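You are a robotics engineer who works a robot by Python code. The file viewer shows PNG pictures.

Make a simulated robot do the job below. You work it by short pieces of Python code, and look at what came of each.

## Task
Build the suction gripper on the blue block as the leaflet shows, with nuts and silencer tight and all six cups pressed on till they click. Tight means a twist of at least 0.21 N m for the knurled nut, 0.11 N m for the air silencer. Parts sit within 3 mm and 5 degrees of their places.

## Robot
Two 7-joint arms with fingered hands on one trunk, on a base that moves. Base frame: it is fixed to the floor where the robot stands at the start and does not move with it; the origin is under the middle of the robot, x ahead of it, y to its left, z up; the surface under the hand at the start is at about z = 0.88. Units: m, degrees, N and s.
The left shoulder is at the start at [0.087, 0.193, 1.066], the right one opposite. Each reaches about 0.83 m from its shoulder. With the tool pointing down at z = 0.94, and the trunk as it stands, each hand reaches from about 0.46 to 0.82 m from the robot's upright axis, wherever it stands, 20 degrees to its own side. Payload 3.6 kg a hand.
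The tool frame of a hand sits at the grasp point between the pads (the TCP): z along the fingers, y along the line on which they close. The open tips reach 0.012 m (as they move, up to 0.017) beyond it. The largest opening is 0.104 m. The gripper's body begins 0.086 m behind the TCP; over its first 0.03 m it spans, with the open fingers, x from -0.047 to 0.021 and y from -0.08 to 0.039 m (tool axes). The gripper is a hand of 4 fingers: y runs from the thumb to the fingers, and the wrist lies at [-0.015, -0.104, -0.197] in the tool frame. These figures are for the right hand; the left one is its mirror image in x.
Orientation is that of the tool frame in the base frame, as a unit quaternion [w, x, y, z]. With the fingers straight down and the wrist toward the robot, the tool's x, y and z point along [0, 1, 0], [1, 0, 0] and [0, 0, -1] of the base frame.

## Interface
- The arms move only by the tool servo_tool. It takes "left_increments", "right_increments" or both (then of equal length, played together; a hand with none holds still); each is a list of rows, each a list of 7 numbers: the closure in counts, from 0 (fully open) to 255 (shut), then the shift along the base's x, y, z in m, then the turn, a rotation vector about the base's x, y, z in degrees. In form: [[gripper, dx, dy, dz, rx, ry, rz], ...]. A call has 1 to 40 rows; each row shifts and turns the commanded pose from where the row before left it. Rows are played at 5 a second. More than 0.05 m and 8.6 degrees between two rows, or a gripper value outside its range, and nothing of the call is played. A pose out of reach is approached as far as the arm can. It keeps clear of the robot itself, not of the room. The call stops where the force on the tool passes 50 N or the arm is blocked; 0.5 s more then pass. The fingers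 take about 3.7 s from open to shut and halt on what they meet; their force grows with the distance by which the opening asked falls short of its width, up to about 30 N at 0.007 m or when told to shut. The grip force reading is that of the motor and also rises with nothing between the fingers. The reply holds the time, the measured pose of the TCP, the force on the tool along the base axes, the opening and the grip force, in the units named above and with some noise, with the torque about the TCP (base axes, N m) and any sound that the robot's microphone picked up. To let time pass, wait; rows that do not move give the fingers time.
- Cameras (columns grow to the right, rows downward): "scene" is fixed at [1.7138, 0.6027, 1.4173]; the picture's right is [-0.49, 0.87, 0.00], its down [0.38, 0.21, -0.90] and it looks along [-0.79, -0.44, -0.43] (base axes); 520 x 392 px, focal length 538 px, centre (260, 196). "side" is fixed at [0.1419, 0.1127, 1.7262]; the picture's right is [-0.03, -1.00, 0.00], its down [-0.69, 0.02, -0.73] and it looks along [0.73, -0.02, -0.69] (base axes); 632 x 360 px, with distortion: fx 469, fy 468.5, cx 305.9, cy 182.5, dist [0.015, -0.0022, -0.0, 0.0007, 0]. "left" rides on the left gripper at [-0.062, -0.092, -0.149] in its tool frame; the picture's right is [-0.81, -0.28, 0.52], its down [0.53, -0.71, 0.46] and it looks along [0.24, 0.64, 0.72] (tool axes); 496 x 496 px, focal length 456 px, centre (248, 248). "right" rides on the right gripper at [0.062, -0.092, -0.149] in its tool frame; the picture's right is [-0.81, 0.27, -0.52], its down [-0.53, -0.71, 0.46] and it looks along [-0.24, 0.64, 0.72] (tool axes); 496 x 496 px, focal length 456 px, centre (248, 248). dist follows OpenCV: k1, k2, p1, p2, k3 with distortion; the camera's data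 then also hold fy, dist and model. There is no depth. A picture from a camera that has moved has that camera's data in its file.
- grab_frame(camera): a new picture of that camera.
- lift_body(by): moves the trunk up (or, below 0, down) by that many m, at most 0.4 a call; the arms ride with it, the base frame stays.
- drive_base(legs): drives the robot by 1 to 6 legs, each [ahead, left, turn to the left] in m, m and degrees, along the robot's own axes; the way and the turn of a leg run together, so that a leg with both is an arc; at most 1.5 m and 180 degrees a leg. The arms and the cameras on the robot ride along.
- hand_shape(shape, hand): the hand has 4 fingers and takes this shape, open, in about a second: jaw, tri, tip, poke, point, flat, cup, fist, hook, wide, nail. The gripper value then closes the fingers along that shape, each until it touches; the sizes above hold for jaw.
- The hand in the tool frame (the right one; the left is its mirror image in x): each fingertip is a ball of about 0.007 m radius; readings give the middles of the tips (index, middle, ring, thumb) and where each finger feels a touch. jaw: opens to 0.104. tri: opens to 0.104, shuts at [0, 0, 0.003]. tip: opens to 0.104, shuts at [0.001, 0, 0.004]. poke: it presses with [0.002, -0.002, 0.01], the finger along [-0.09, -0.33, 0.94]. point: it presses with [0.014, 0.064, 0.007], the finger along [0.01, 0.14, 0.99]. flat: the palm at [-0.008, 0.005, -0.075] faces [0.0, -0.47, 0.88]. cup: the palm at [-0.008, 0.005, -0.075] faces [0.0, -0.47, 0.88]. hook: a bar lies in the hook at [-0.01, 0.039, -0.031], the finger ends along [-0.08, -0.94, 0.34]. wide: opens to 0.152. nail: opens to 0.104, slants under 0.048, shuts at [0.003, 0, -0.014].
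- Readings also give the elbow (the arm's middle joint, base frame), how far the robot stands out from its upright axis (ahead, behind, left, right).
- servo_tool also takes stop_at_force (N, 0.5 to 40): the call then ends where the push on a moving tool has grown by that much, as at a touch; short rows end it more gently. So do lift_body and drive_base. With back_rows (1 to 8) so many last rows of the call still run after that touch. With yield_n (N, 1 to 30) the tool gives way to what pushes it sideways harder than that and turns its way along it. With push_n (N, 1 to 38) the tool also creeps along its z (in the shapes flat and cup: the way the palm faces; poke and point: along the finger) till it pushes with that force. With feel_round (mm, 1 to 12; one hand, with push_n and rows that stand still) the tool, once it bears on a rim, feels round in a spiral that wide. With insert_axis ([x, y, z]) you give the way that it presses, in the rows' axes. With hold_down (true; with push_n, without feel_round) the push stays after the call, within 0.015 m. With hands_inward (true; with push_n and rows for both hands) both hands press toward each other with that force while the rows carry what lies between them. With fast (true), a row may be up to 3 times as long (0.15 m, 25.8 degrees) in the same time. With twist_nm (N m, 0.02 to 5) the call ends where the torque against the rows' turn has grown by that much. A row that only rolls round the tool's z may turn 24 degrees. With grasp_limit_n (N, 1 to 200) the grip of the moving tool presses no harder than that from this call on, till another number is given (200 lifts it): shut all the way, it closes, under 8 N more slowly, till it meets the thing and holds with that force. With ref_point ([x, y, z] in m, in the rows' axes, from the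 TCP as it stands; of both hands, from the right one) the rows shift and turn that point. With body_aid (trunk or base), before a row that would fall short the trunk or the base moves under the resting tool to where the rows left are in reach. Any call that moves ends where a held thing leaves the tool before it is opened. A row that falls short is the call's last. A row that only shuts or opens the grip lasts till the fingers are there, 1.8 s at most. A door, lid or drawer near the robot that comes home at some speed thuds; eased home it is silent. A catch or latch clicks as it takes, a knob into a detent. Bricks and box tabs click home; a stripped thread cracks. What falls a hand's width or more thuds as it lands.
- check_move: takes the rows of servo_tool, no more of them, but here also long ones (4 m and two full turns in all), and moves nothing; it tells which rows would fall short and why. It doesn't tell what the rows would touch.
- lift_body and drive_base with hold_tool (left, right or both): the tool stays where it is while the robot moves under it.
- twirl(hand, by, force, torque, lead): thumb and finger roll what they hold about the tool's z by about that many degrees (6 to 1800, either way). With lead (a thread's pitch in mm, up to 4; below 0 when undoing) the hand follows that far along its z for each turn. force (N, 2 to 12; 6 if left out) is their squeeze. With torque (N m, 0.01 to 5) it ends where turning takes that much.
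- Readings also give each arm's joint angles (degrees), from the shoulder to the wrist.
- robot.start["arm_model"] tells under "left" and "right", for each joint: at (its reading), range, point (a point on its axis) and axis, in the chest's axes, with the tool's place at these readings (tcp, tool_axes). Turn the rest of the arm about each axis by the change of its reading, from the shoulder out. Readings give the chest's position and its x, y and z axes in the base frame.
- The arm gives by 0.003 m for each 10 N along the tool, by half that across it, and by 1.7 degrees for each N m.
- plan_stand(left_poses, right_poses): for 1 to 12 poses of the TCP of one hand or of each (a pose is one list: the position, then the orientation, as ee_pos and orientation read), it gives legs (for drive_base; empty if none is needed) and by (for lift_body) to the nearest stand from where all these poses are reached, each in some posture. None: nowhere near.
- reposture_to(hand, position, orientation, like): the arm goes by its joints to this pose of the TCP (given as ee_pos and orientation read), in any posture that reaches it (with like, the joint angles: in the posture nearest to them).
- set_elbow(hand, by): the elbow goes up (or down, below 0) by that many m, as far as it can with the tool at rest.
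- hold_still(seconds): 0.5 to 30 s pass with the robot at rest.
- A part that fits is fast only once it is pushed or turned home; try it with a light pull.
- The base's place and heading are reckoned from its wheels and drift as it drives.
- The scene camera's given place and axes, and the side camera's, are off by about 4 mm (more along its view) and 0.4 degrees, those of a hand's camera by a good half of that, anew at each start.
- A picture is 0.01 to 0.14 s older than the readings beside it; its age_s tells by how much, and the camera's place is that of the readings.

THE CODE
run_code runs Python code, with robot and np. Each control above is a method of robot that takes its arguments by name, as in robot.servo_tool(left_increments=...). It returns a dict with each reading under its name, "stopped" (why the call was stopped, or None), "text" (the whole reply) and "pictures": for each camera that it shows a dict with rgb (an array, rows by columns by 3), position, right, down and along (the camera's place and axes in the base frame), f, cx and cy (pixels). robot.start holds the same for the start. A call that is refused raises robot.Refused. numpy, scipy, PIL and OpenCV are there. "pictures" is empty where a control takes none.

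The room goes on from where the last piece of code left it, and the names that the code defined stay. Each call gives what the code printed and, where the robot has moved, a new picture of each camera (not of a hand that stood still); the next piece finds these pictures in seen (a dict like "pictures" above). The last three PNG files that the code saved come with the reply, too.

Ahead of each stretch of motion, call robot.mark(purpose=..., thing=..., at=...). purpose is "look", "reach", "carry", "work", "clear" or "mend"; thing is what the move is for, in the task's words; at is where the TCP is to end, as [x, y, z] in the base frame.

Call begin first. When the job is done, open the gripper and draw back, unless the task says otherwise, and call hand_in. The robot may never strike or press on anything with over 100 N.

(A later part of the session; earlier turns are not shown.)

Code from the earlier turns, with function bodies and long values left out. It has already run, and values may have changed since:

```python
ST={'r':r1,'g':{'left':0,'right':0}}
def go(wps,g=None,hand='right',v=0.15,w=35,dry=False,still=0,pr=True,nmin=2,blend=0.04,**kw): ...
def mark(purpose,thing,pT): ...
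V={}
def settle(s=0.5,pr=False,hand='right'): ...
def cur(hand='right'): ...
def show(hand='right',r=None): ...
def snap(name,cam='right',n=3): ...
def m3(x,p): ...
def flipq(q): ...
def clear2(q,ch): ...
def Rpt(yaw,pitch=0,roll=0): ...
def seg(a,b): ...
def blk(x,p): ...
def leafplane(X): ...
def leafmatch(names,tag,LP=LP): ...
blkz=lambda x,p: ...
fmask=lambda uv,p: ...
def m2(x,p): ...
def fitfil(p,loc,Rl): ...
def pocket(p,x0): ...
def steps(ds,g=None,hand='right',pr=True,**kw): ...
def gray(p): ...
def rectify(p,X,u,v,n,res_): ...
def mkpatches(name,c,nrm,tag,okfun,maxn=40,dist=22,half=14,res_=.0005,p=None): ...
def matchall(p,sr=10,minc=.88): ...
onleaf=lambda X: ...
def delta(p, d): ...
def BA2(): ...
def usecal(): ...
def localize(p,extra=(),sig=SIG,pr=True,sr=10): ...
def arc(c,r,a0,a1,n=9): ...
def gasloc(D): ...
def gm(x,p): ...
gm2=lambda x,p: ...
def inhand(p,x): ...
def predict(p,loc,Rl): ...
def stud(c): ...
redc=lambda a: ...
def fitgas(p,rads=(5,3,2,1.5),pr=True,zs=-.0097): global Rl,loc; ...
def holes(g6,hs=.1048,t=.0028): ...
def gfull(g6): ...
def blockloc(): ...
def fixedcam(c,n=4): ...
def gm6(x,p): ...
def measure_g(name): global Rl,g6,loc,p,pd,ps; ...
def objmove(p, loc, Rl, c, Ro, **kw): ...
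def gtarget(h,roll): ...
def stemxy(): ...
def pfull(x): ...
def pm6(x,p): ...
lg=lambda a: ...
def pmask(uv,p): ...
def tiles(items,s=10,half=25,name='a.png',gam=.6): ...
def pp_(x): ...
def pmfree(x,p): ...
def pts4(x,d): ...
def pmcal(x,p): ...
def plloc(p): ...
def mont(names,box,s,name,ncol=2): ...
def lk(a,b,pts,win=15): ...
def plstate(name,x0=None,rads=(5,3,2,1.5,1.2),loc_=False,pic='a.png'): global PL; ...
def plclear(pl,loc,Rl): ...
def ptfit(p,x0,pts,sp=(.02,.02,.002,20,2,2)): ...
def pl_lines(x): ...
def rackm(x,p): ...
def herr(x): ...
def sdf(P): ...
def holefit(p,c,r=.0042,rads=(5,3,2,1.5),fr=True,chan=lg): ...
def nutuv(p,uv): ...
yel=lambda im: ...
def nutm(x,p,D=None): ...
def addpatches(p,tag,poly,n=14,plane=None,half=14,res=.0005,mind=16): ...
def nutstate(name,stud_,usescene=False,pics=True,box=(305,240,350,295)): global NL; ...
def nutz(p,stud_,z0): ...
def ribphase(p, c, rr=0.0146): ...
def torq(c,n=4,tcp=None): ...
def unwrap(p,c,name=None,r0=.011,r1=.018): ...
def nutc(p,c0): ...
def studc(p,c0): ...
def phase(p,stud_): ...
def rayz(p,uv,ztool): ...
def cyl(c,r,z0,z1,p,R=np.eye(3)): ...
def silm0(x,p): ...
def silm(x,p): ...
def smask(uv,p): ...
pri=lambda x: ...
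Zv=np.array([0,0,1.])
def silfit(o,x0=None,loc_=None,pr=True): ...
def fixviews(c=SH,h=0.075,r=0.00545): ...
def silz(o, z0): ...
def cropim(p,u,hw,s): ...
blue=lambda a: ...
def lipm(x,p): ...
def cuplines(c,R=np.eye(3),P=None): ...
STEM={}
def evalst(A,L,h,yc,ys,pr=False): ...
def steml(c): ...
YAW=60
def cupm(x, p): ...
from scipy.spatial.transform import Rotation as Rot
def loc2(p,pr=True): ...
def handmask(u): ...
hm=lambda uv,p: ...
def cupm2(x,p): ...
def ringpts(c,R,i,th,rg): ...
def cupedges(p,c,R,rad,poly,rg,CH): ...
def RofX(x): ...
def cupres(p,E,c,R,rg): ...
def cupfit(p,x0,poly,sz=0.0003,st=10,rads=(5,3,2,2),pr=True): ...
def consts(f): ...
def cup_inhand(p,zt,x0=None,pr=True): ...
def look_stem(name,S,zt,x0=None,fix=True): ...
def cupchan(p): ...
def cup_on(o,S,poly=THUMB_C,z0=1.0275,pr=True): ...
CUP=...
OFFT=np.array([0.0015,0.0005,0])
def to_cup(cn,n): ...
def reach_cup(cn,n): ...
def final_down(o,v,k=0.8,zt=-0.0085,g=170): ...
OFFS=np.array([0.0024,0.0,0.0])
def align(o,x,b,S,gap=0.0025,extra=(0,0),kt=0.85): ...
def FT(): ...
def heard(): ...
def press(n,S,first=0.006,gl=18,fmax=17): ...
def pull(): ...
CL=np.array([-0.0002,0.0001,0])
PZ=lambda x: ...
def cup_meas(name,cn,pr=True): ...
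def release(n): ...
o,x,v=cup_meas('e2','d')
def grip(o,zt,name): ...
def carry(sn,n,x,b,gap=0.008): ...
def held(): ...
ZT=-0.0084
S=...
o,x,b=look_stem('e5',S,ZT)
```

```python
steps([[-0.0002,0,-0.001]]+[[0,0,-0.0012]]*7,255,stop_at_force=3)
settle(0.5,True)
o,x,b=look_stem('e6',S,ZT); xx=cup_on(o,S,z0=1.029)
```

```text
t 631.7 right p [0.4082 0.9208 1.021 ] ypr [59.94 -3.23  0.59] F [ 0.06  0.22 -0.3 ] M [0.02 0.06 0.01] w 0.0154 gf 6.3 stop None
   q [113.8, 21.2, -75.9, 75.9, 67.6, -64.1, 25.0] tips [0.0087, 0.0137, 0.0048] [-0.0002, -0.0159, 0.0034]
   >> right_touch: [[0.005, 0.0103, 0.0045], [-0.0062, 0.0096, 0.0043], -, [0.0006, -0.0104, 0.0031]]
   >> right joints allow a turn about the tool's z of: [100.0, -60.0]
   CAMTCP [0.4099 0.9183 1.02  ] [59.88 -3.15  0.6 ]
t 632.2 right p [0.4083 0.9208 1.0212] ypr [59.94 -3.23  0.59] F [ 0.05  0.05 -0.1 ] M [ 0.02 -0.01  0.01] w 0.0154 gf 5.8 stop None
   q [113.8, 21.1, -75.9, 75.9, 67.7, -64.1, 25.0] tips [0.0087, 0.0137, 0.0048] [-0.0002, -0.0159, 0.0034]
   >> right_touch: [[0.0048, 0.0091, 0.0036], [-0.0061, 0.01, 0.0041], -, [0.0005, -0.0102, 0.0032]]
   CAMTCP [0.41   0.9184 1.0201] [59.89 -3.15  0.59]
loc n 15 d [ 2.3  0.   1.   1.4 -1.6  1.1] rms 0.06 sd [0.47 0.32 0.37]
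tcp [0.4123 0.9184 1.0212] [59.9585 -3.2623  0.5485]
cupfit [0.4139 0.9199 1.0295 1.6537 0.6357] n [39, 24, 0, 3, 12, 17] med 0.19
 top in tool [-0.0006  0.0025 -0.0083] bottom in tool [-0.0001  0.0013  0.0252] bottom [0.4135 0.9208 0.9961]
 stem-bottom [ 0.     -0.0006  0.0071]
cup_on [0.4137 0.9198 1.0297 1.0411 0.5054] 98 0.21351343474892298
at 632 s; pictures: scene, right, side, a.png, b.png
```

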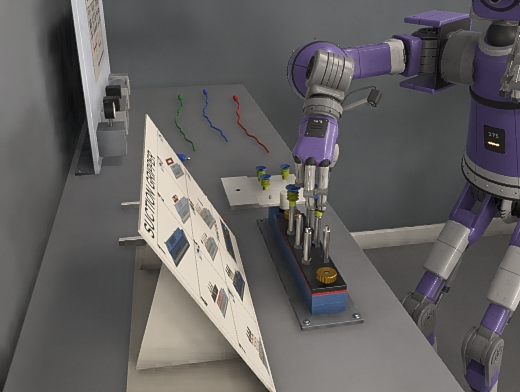

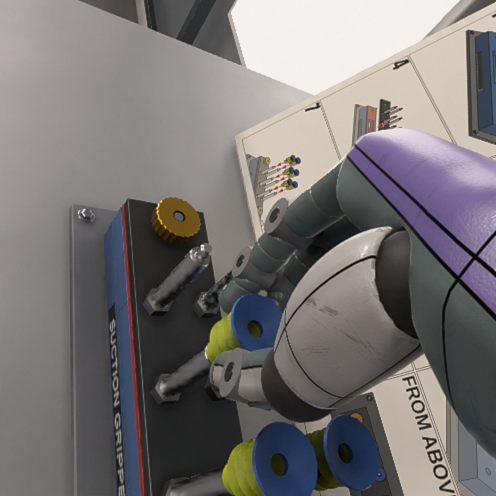

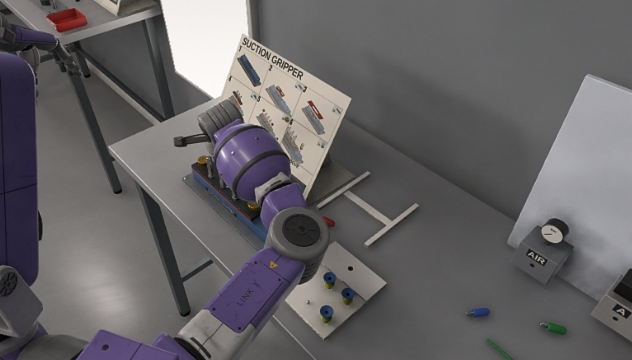

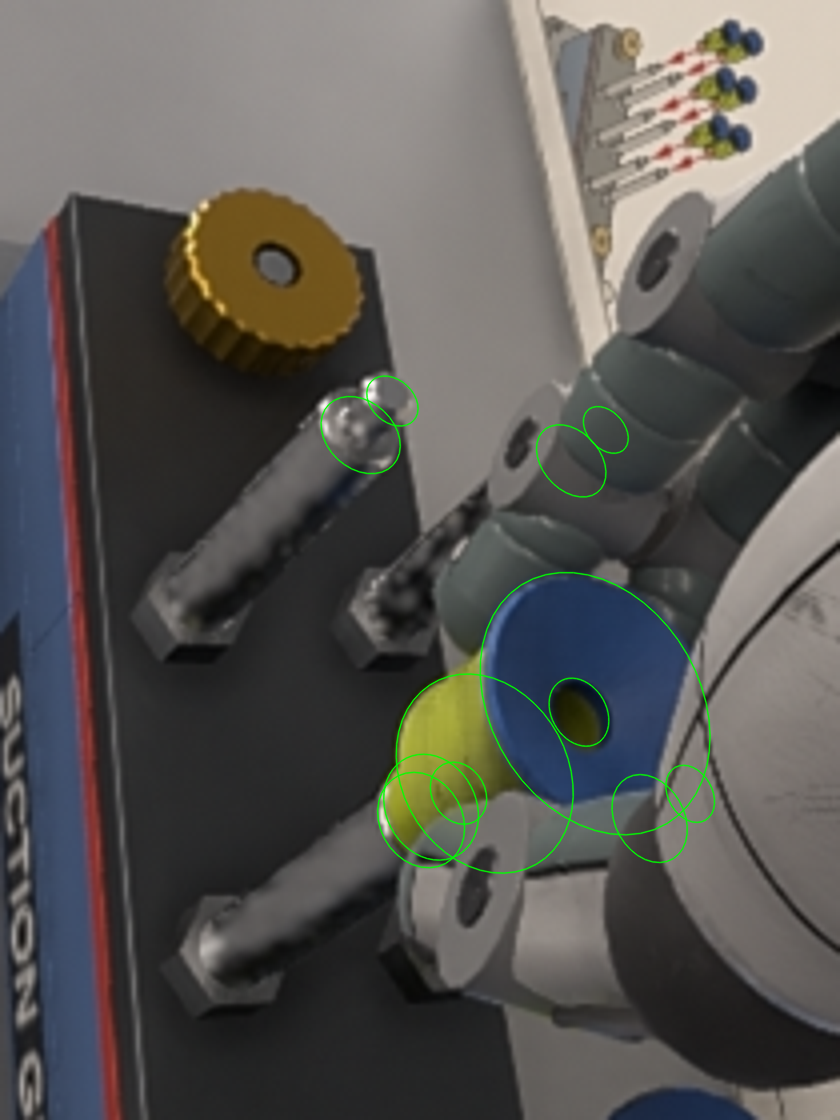

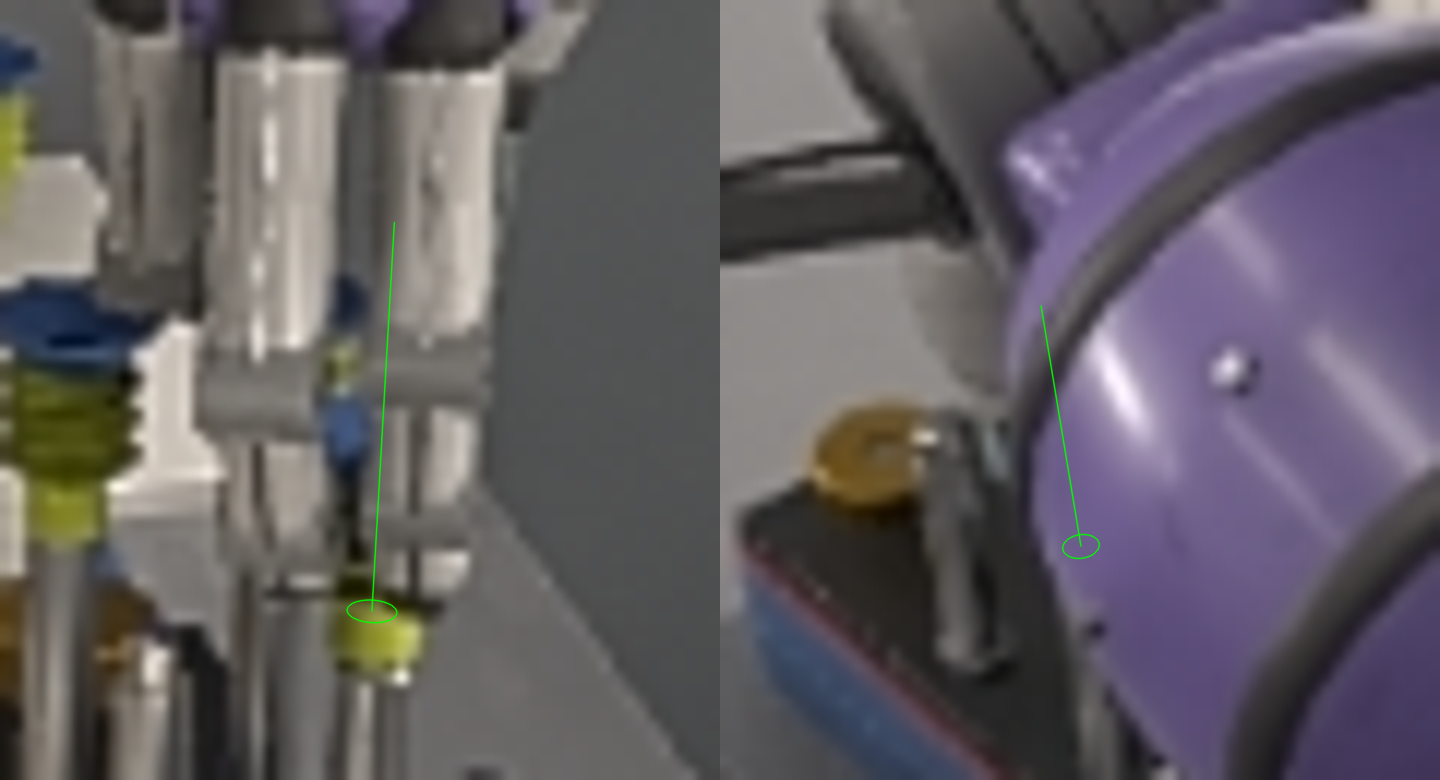

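```python
def pull():
    F=FT(); up=max(F[2],0)/1600+0.0035
    k=max(2,int(round(up/0.003)))
    steps([[0,0,up/k]]*k+[[0,0,0]]*2,255,grasp_limit_n=9,pr=False); tot=up
    for i in range(4):
        F=FT(); print('pull',round(tot*1000,1),F.round(1),heard(),ST['r']['stopped'])
        if F[2]<-2.3: return True
        d=min(0.003,(F[2]+3.5)/1700); steps([[0,0,d/2]]*2+[[0,0,0]]*2,255,pr=False); tot+=d
    return False
ok=press(3,S,first=0.0098)
if ok: print('holds',pull())
p=snap('e7'); o=loc2(p); t,R=o['tcp']; print(t); x=cup_on(o,S); print(R.T@(x[:3]-t)); show()
```

```text
9.8 [ 1.1 -0.1 10.2] snap [0.0, -0.0143, 0.0024] None
pull 9.9 [ 0.9  0.7 -2.4] None None
holds True
loc n 15 d [ 3.  -0.6  1.3  2.1 -1.2 -0.5] rms 0.06 sd [0.48 0.33 0.38]
[0.4121 0.9189 1.0196]
cup_on [ 0.4135  0.9208  1.0277 -0.7874  0.127 ] 96 0.2637962350650298
[-0.0002  0.0028 -0.008 ]
t 635.6 right p [0.4082 0.9203 1.0192] ypr [60.02 -3.07  0.6 ] F [-0.02  0.35 -2.65] M [ 0.    0.06 -0.02] w 0.0138 gf 9.2 stop None
   q [113.6, 21.0, -75.7, 75.8, 67.4, -64.2, 24.9] tips [0.0093, 0.0146, 0.0047] [0.0, -0.0143, 0.0024]
   >> right_touch: [[0.0064, 0.01, 0.0034], [-0.0056, 0.0098, 0.0036], -, [-0.0007, -0.0099, 0.0027]]
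   >> right joints allow a turn about the tool's z of: [100.0, -60.0]
   CAMTCP [0.4091 0.9195 1.0183] [60.04 -3.    0.56]
at 636 s; pictures: scene, side
```

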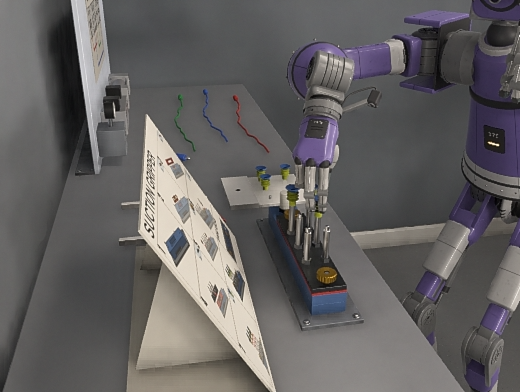

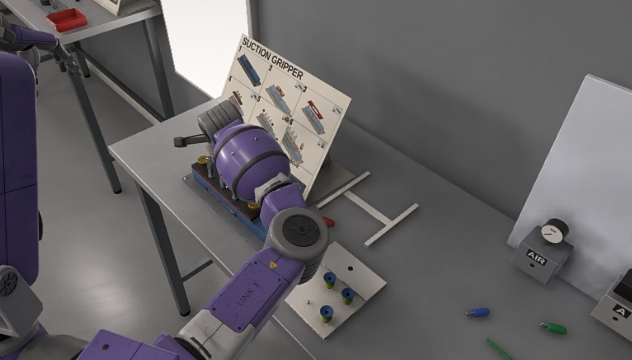

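```python
GO=164
def reach_cup(cn,n):
    t,R=cur()
    tg=CUP[cn]-OFFT-Rpt(YAW)@CL; tg[2]=0.918
    wps=[(np.r_[t[:2],1.074],R),(np.array([tg[0]+(t[0]-tg[0])*0.6,0.80,1.064]),Rpt(YAW)),(np.r_[tg[:2],0.985],Rpt(YAW)),(tg,Rpt(YAW))]
    mark('reach','suction cup %d'%n,np.r_[tg[:2],0.9115])
    go(wps,GO,v=0.16)
    settle(0.5)
release(3)
F=FT()
if np.linalg.norm(F)<2.5 and not ST['r'].get('right_touch'):
    reach_cup('c',4)
    o,x,v=cup_meas('q1','c')
```

```text
t 637.0 right p [0.4091 0.9193 1.0212] ypr [59.94 -3.16  0.67] F [-0.15  0.13 -1.19] M [0.01 0.03 0.01] w 0.0353 gf 0.0 stop None
   q [113.7, 21.2, -75.6, 76.0, 67.5, -64.3, 25.0] tips [0.0095, 0.0257, 0.004] [0.0003, -0.0257, 0.0025]
   >> right joints allow a turn about the tool's z of: [100.0, -60.0]
   CAMTCP [0.41   0.9185 1.0213] [59.92 -3.21  0.58]
t 641.1 right p [0.4267 0.5713 0.9183] ypr [59.87  0.22  0.26] F [-0.02  0.28 -0.3 ] M [-0.01  0.01 -0.02] w 0.0355 gf 0.1 stop None
   q [94.6, 78.9, -74.2, 109.3, 84.2, -48.1, -0.9] tips [0.0095, 0.0257, 0.004] [0.0003, -0.0257, 0.0025]
   >> right joints allow a turn about the tool's z of: [160.0, -170.0]
   CAMTCP [0.4266 0.5694 0.9184] [59.85  0.26  0.14]
loc n 2 d [ 2.1 -0.3  0.4  0.6 -0.2 -1.3] rms 0.03 sd [1.89 1.7  0.81]
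cupfit [ 0.4282  0.57    0.9212  0.     -0.0001] n [56, 24, 0, 4, 19, 18] med 0.24
tcp [0.4289 0.5697 0.9174] cup in tool [ 0.0008 -0.0001 -0.0038] free z 0.9196027864491606
at 642 s; pictures: scene, right, side, a.png
```

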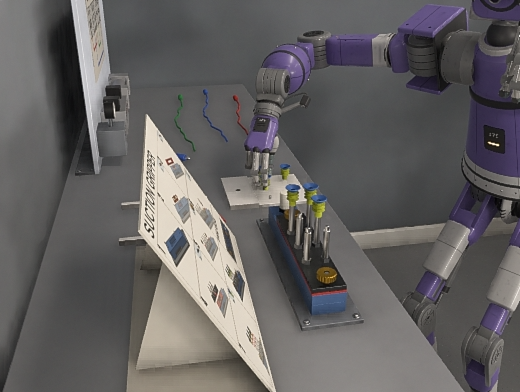

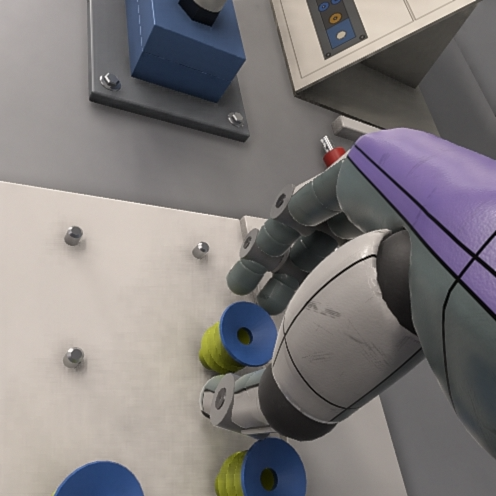

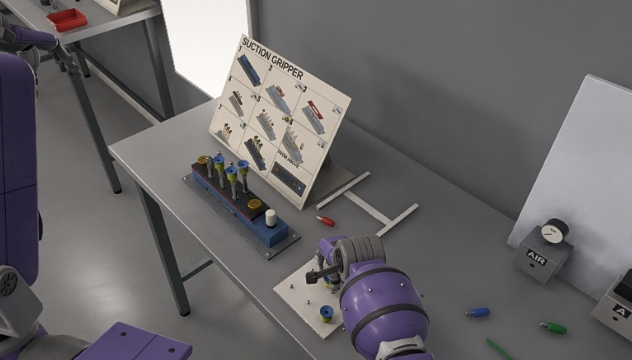

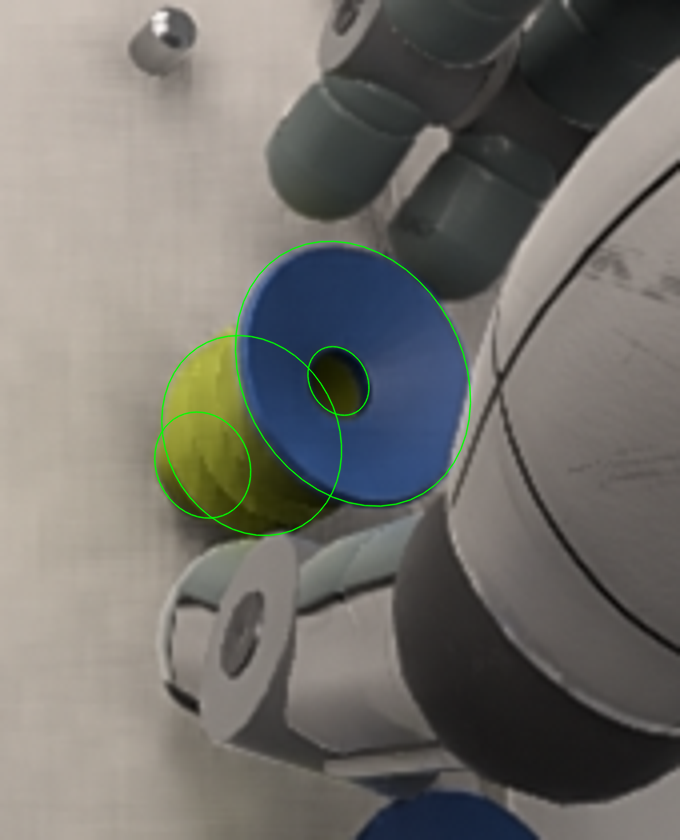

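```python
CL=np.array([-0.0002,0.0007,0])
final_down(o,v,zt=-0.0102,g=172)
o,x,v=cup_meas('q2','c')
if abs(v[0]-CL[0])<0.0015 and abs(v[1]-CL[1])<0.0018 and -0.0115<v[2]<-0.0075:
    ZT=v[2]; x,b=grip(o,ZT,'q3')
    if held() and abs(x[3:]).max()<4.5:
        S=STEM['mo']; carry('mo',4,x,b)
        o,x,b=look_stem('q4',S,ZT)
```

```text
loc n 2 d [ 2.1 -0.9  0.3  0.7 -0.2 -2.2] rms 0.06 sd [1.93 1.72 0.81]
cupfit [ 0.4284  0.5697  0.9212  0.     -0.    ] n [46, 24, 0, 6, 14, 21] med 0.19
tcp [0.4266 0.5705 0.9125] cup in tool [-0.0019  0.0002 -0.0087] free z 0.9206778183785201
at 643 s; pictures: scene, right, side, a.png
```

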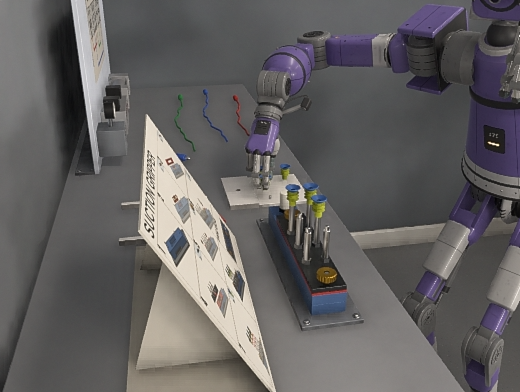

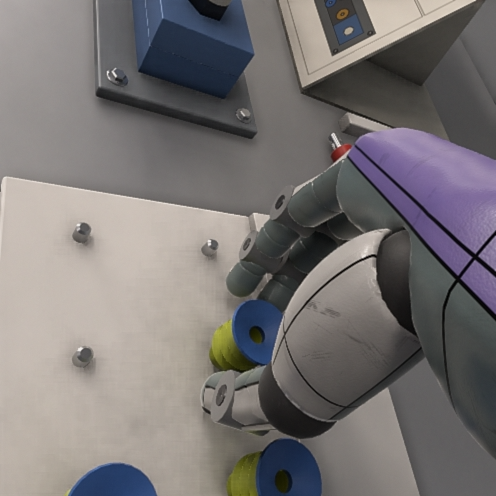

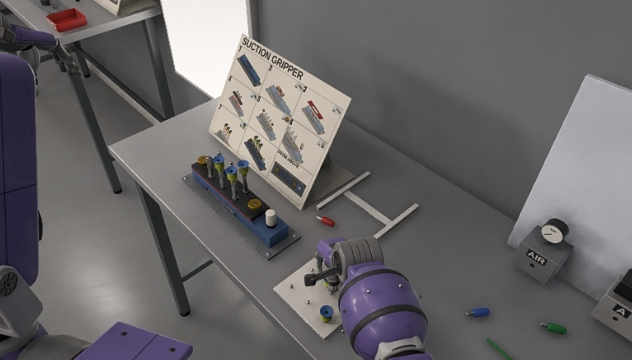

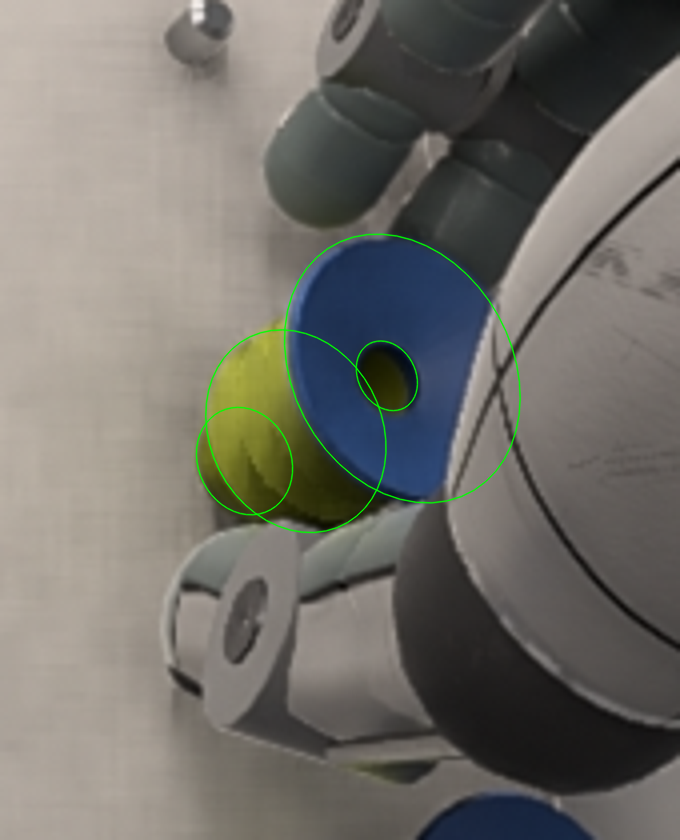

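```python
steps([[0.0005,-0.0004,-0.0002]],172,pr=False); settle(0.5)
o,x,v=cup_meas('q2b','c')
if abs(v[0]-CL[0])<0.0015 and abs(v[1]-CL[1])<0.0018 and -0.0115<v[2]<-0.0075:
    ZT=v[2]; x,b=grip(o,ZT,'q3')
    if held() and abs(x[3:]).max()<4.5:
        S=STEM['mo']; carry('mo',4,x,b)
        o,x,b=look_stem('q4',S,ZT)
```

```text
loc n 1 d [ 3.8  2.9  0.8  0.7 -0.4 -1. ] rms 0.01 sd [2.11 2.2  0.94]
loc odd
cupfit [ 0.4249  0.5683  0.9212  0.0001 -0.0001] n [45, 24, 0, 6, 17, 25] med 0.28
tcp [0.4249 0.5691 0.9102] cup in tool [-0.0004 -0.0008 -0.011 ] free z 0.9183058468384743
t 646.9 right p [0.4236 0.571  0.9115] ypr [59.87  0.31  0.19] F [-0.19 -0.47 -0.19] M [ 0.03  0.   -0.03] w 0.0137 gf 4.1 stop None
   q [93.8, 78.7, -74.5, 109.5, 83.4, -47.2, -0.4] tips [0.0092, 0.0137, 0.0039] [0.0001, -0.0167, 0.003]
   >> right_touch: [[0.0049, 0.0088, 0.004], [-0.0067, 0.0089, 0.0038], -, [-0.0016, -0.011, 0.0026]]
   CAMTCP [0.425  0.5691 0.9102] [59.82  0.26  0.25]
cupfit [ 0.4257  0.5686  0.9212 -0.7498  1.2328] n [36, 24, 0, 3, 12, 13] med 0.17
 top in tool [-0.0008 -0.0001 -0.011 ] bottom in tool [-0.0005 -0.0006  0.0225] bottom [0.425  0.5682 0.8877]
t 651.1 right p [0.4426 0.9213 1.0359] ypr [59.97 -1.08 -0.59] F [-0.52  0.32 -0.5 ] M [ 0.01 -0.01  0.  ] w 0.0119 gf 4.0 stop None
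   q [117.1, 17.0, -75.6, 63.3, 72.5, -65.4, 15.6] tips [0.0091, 0.0118, 0.0038] [0.0, -0.0172, 0.0044]
   >> right_touch: [[0.0053, 0.0083, 0.0036], [-0.0055, 0.0092, 0.005], -, [0.0003, -0.0114, 0.0042]]
   >> right joints allow a turn about the tool's z of: [80.0, -40.0]
   CAMTCP [0.4433 0.9217 1.0347] [59.91 -1.14 -0.55]
loc n 15 d [ 1.8 -1.4  0.2  1.7 -0.5  0.3] rms 0.05 sd [0.32 0.28 0.28]
tcp [0.4452 0.9203 1.0347] [59.916  -1.232  -0.4884]
cupfit [0.4455 0.9192 1.0457 0.8946 1.0872] n [35, 24, 1, 3, 12, 14] med 0.17
 top in tool [-0.0009 -0.0006 -0.011 ] bottom in tool [ 0.0002 -0.0012  0.0225] bottom [0.4448 0.9197 1.0122]
 stem-bottom [ 0.0005  0.0003 -0.009 ]
at 652 s; pictures: scene, right, side, a.png, b.png
```

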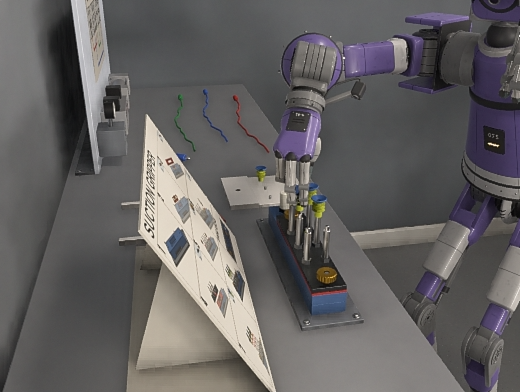

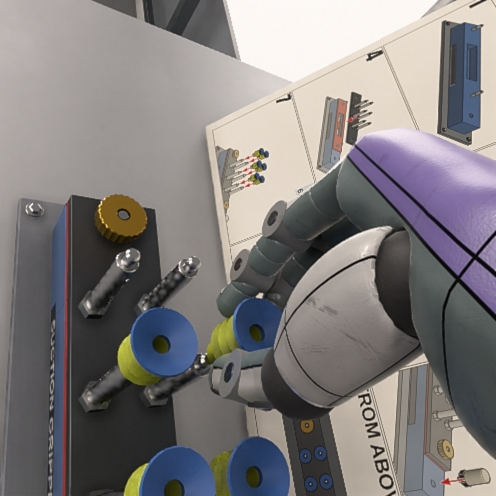

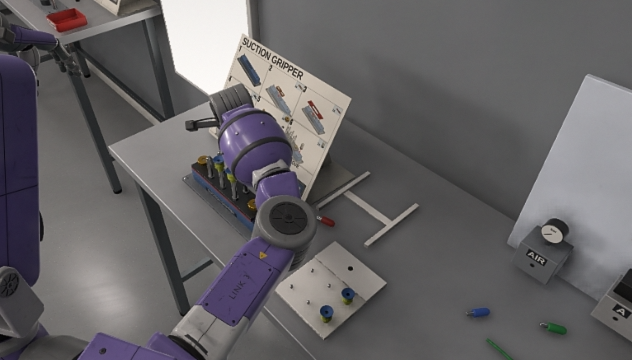

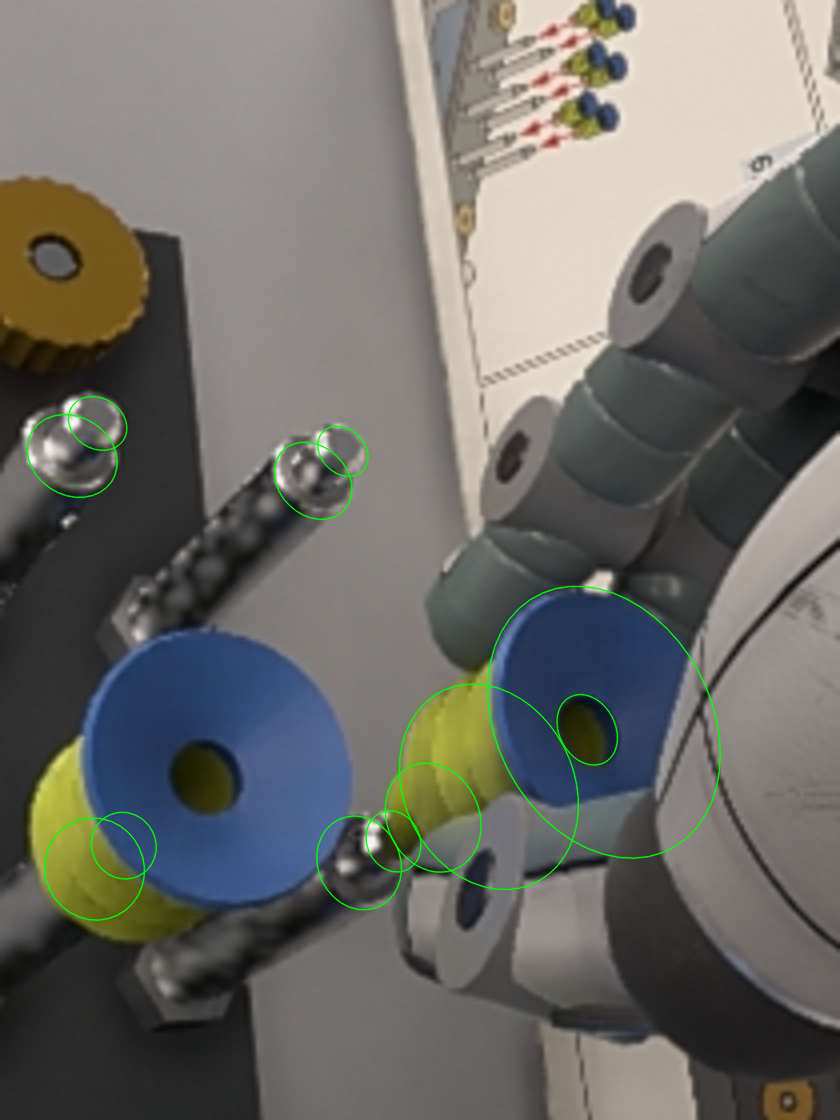

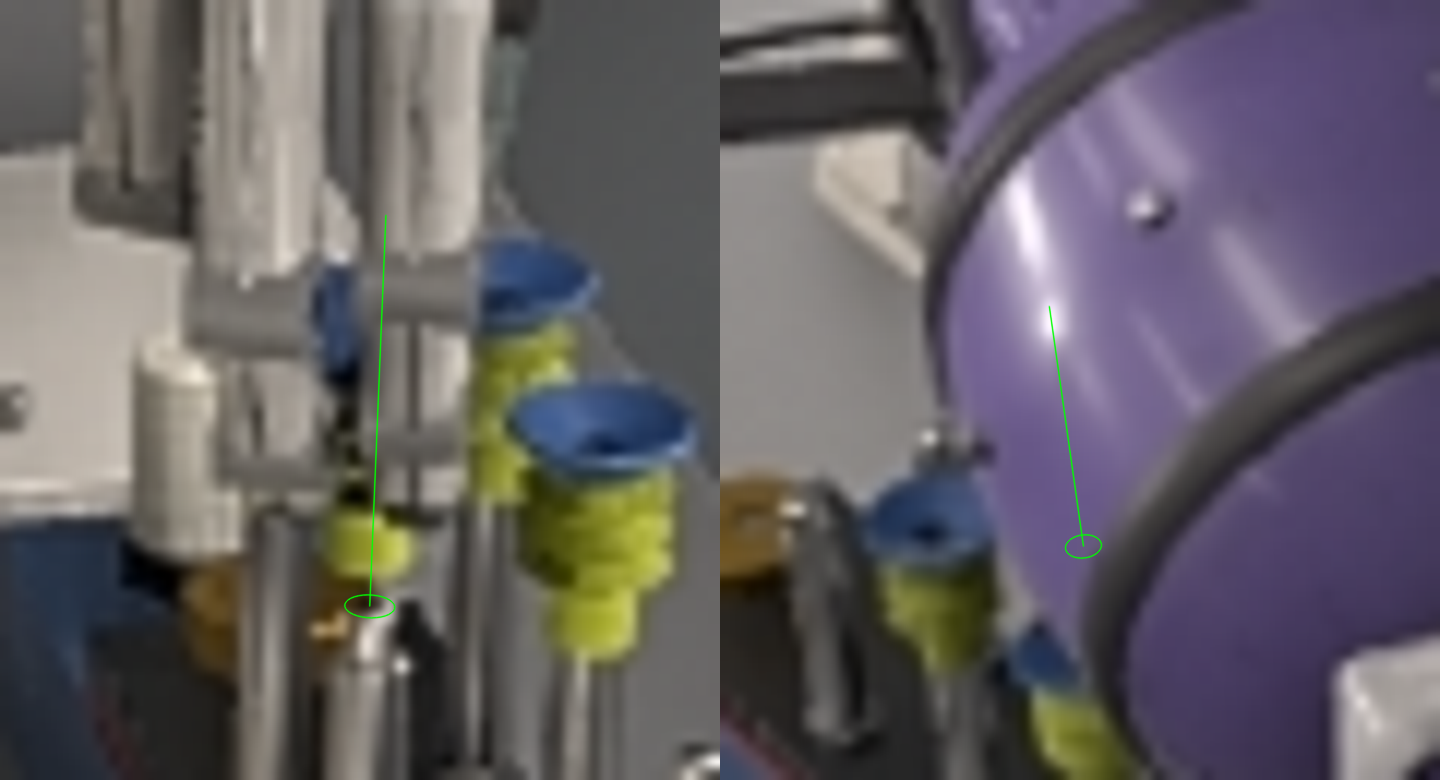

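```python
ZT=-0.0093
x,b=cup_inhand(o,ZT); print(S-b)
steps([[0,0,-0.0015],[0,0,-0.002],[0,0,-0.001]],255,pr=False); settle(0.5)
o,x,b=look_stem('q5',S,ZT)
```

```text
cupfit [0.4466 0.9199 1.044  0.9787 1.2702] n [36, 24, 1, 4, 12, 15] med 0.2
 top in tool [-0.0015  0.0005 -0.0093] bottom in tool [-0.0003 -0.0001  0.0242] bottom [0.4459 0.9204 1.0105]
[-0.0005 -0.0004 -0.0074]
loc n 16 d [ 3.2 -0.3  0.5  2.8 -1.1 -0.3] rms 0.07 sd [0.32 0.28 0.28]
tcp [0.445  0.9205 1.031 ] [59.9028 -1.2195 -0.496 ]
cupfit [0.4464 0.92   1.0403 1.4559 0.899 ] n [35, 24, 0, 4, 12, 16] med 0.19
 top in tool [-0.0016  0.0005 -0.0093] bottom in tool [-0.0004  0.0003  0.0242] bottom [0.4459 0.9209 1.0068]
 stem-bottom [-0.0006 -0.0008 -0.0036]
at 653 s; pictures: scene, right, side, a.png, b.png
```

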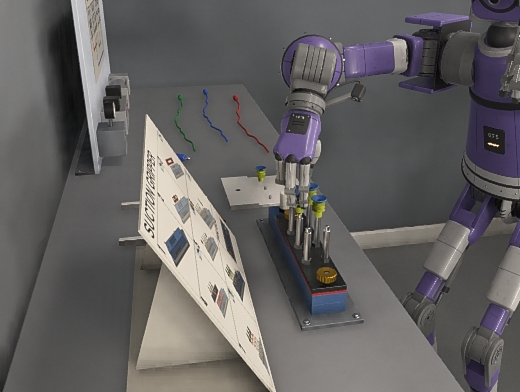

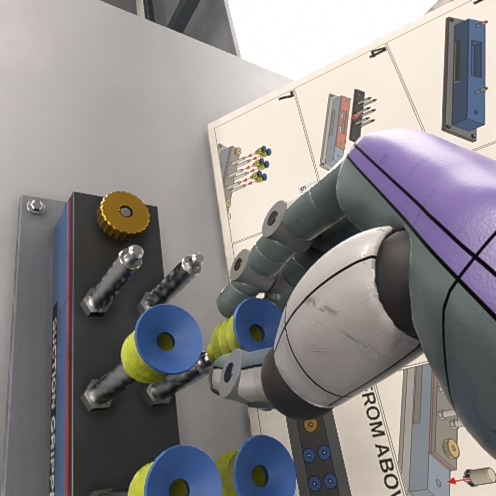

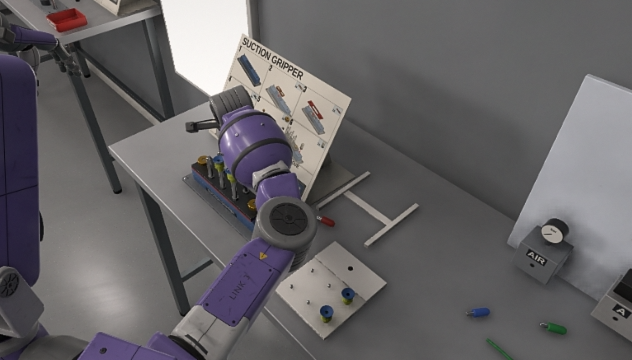

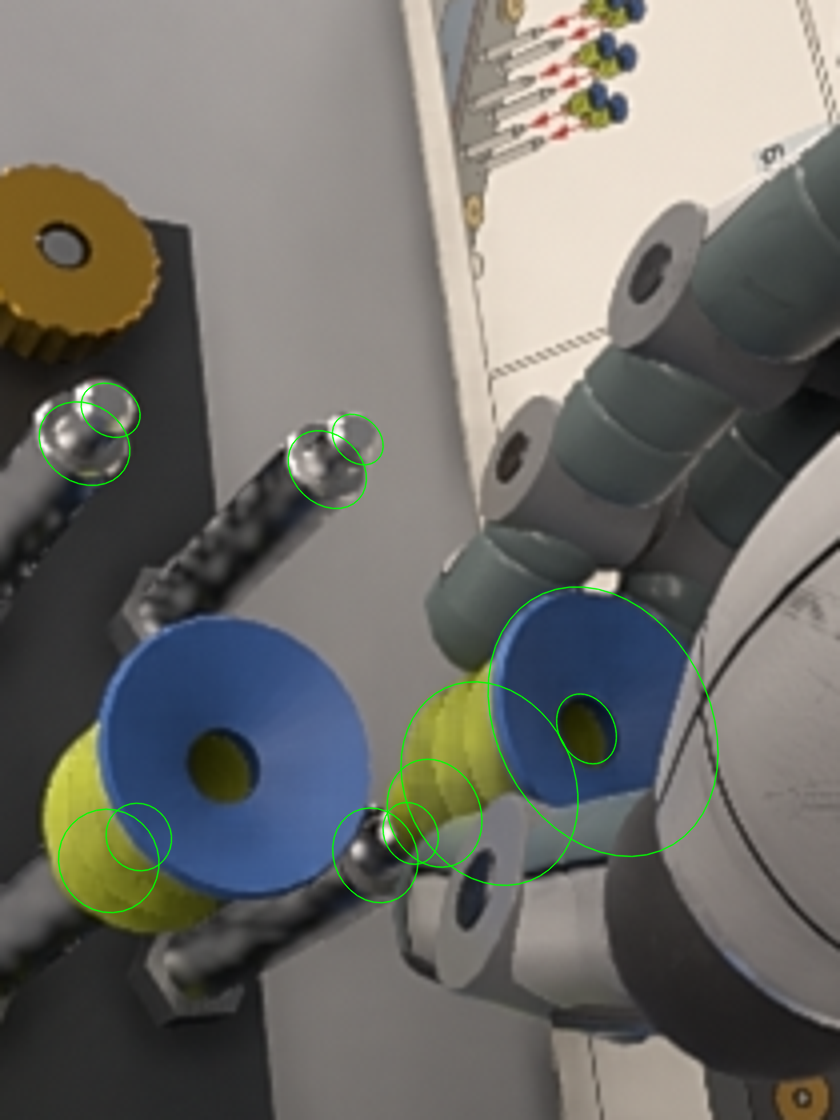

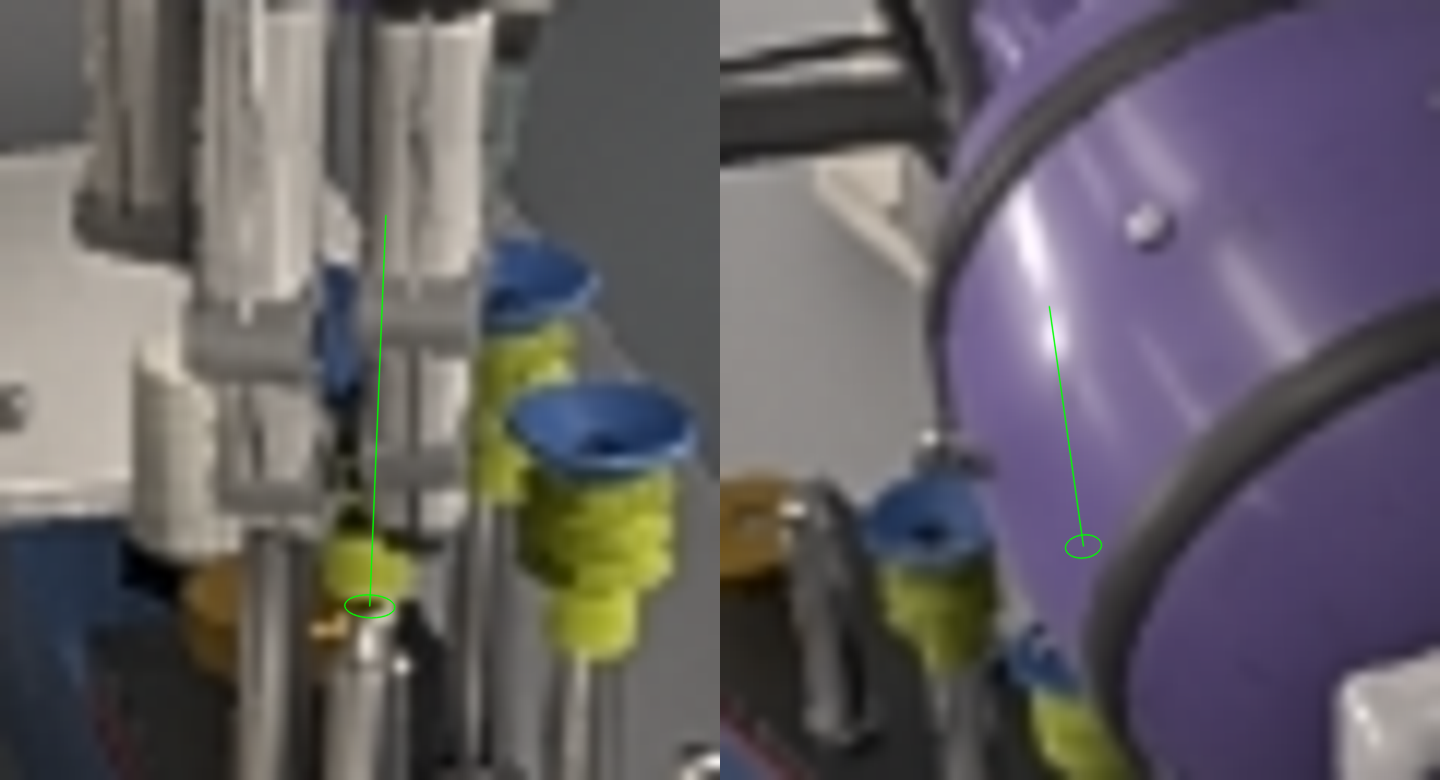

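```python
steps([[-0.0002,-0.0002,-0.001]]+[[0,0,-0.0013]]*8,255,stop_at_force=3,grasp_limit_n=7)
settle(0.5,True)
o,x,b=look_stem('q6',S,ZT); xx=cup_on(o,S,z0=1.029)
```

```text
t 655.0 right p [0.4425 0.9222 1.026 ] ypr [59.97 -1.17 -0.52] F [-0.61 -0.4   0.8 ] M [ 0.06 -0.02 -0.01] w 0.013 gf 6.0 stop stopped in row 8 (right hand): the force on the tool changed by as much as was asked; the commanded pose now lies on the row's line, as far along as the tool got
   q [116.0, 17.1, -75.7, 63.6, 71.8, -64.7, 15.8] tips [0.0091, 0.0118, 0.0038] [0.0, -0.0168, 0.0035]
   >> right_touch: [[0.0054, 0.0084, 0.0044], [-0.006, 0.009, 0.0042], -, [0.0003, -0.011, 0.0037]]
   >> right joints allow a turn about the tool's z of: [80.0, -40.0]
   >> stopped in row 8 (right hand): the force on the tool changed by as much as was asked; the commanded pose now lies on the row's line, as far along as the tool got
   CAMTCP [0.443  0.9213 1.0243] [59.96 -1.16 -0.47]
t 655.5 right p [0.4425 0.9222 1.0261] ypr [59.97 -1.17 -0.52] F [-0.7  -0.37  0.16] M [-0.    0.03  0.  ] w 0.0123 gf 5.1 stop None
   q [116.0, 17.2, -75.7, 63.6, 71.8, -64.7, 15.8] tips [0.008, 0.0123, 0.0047] [0.0, -0.0168, 0.0035]
   >> right_touch: [[0.005, 0.0081, 0.0039], [-0.0055, 0.0094, 0.0054], -, [0.0005, -0.0112, 0.0042]]
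   CAMTCP [0.4431 0.9213 1.0244] [59.95 -1.18 -0.46]
loc n 16 d [ 2.3 -1.3  0.4  1.5 -0.8  0.4] rms 0.06 sd [0.31 0.26 0.26]
tcp [0.4454 0.92   1.0249] [59.9737 -1.272  -0.4649]
cupfit [0.4473 0.9193 1.0342 1.4886 2.5868] n [34, 24, 1, 4, 13, 17] med 0.18
 top in tool [-0.002   0.0005 -0.0093] bottom in tool [-0.     -0.0002  0.0242] bottom [0.4458 0.9201 1.0007]
 stem-bottom [-0.0004 -0.0001  0.0024]
cup_on [0.4462 0.92   1.0278 0.0438 1.6129] 18 0.5466863888848061
at 655 s; pictures: scene, right, side, a.png, b.png
```

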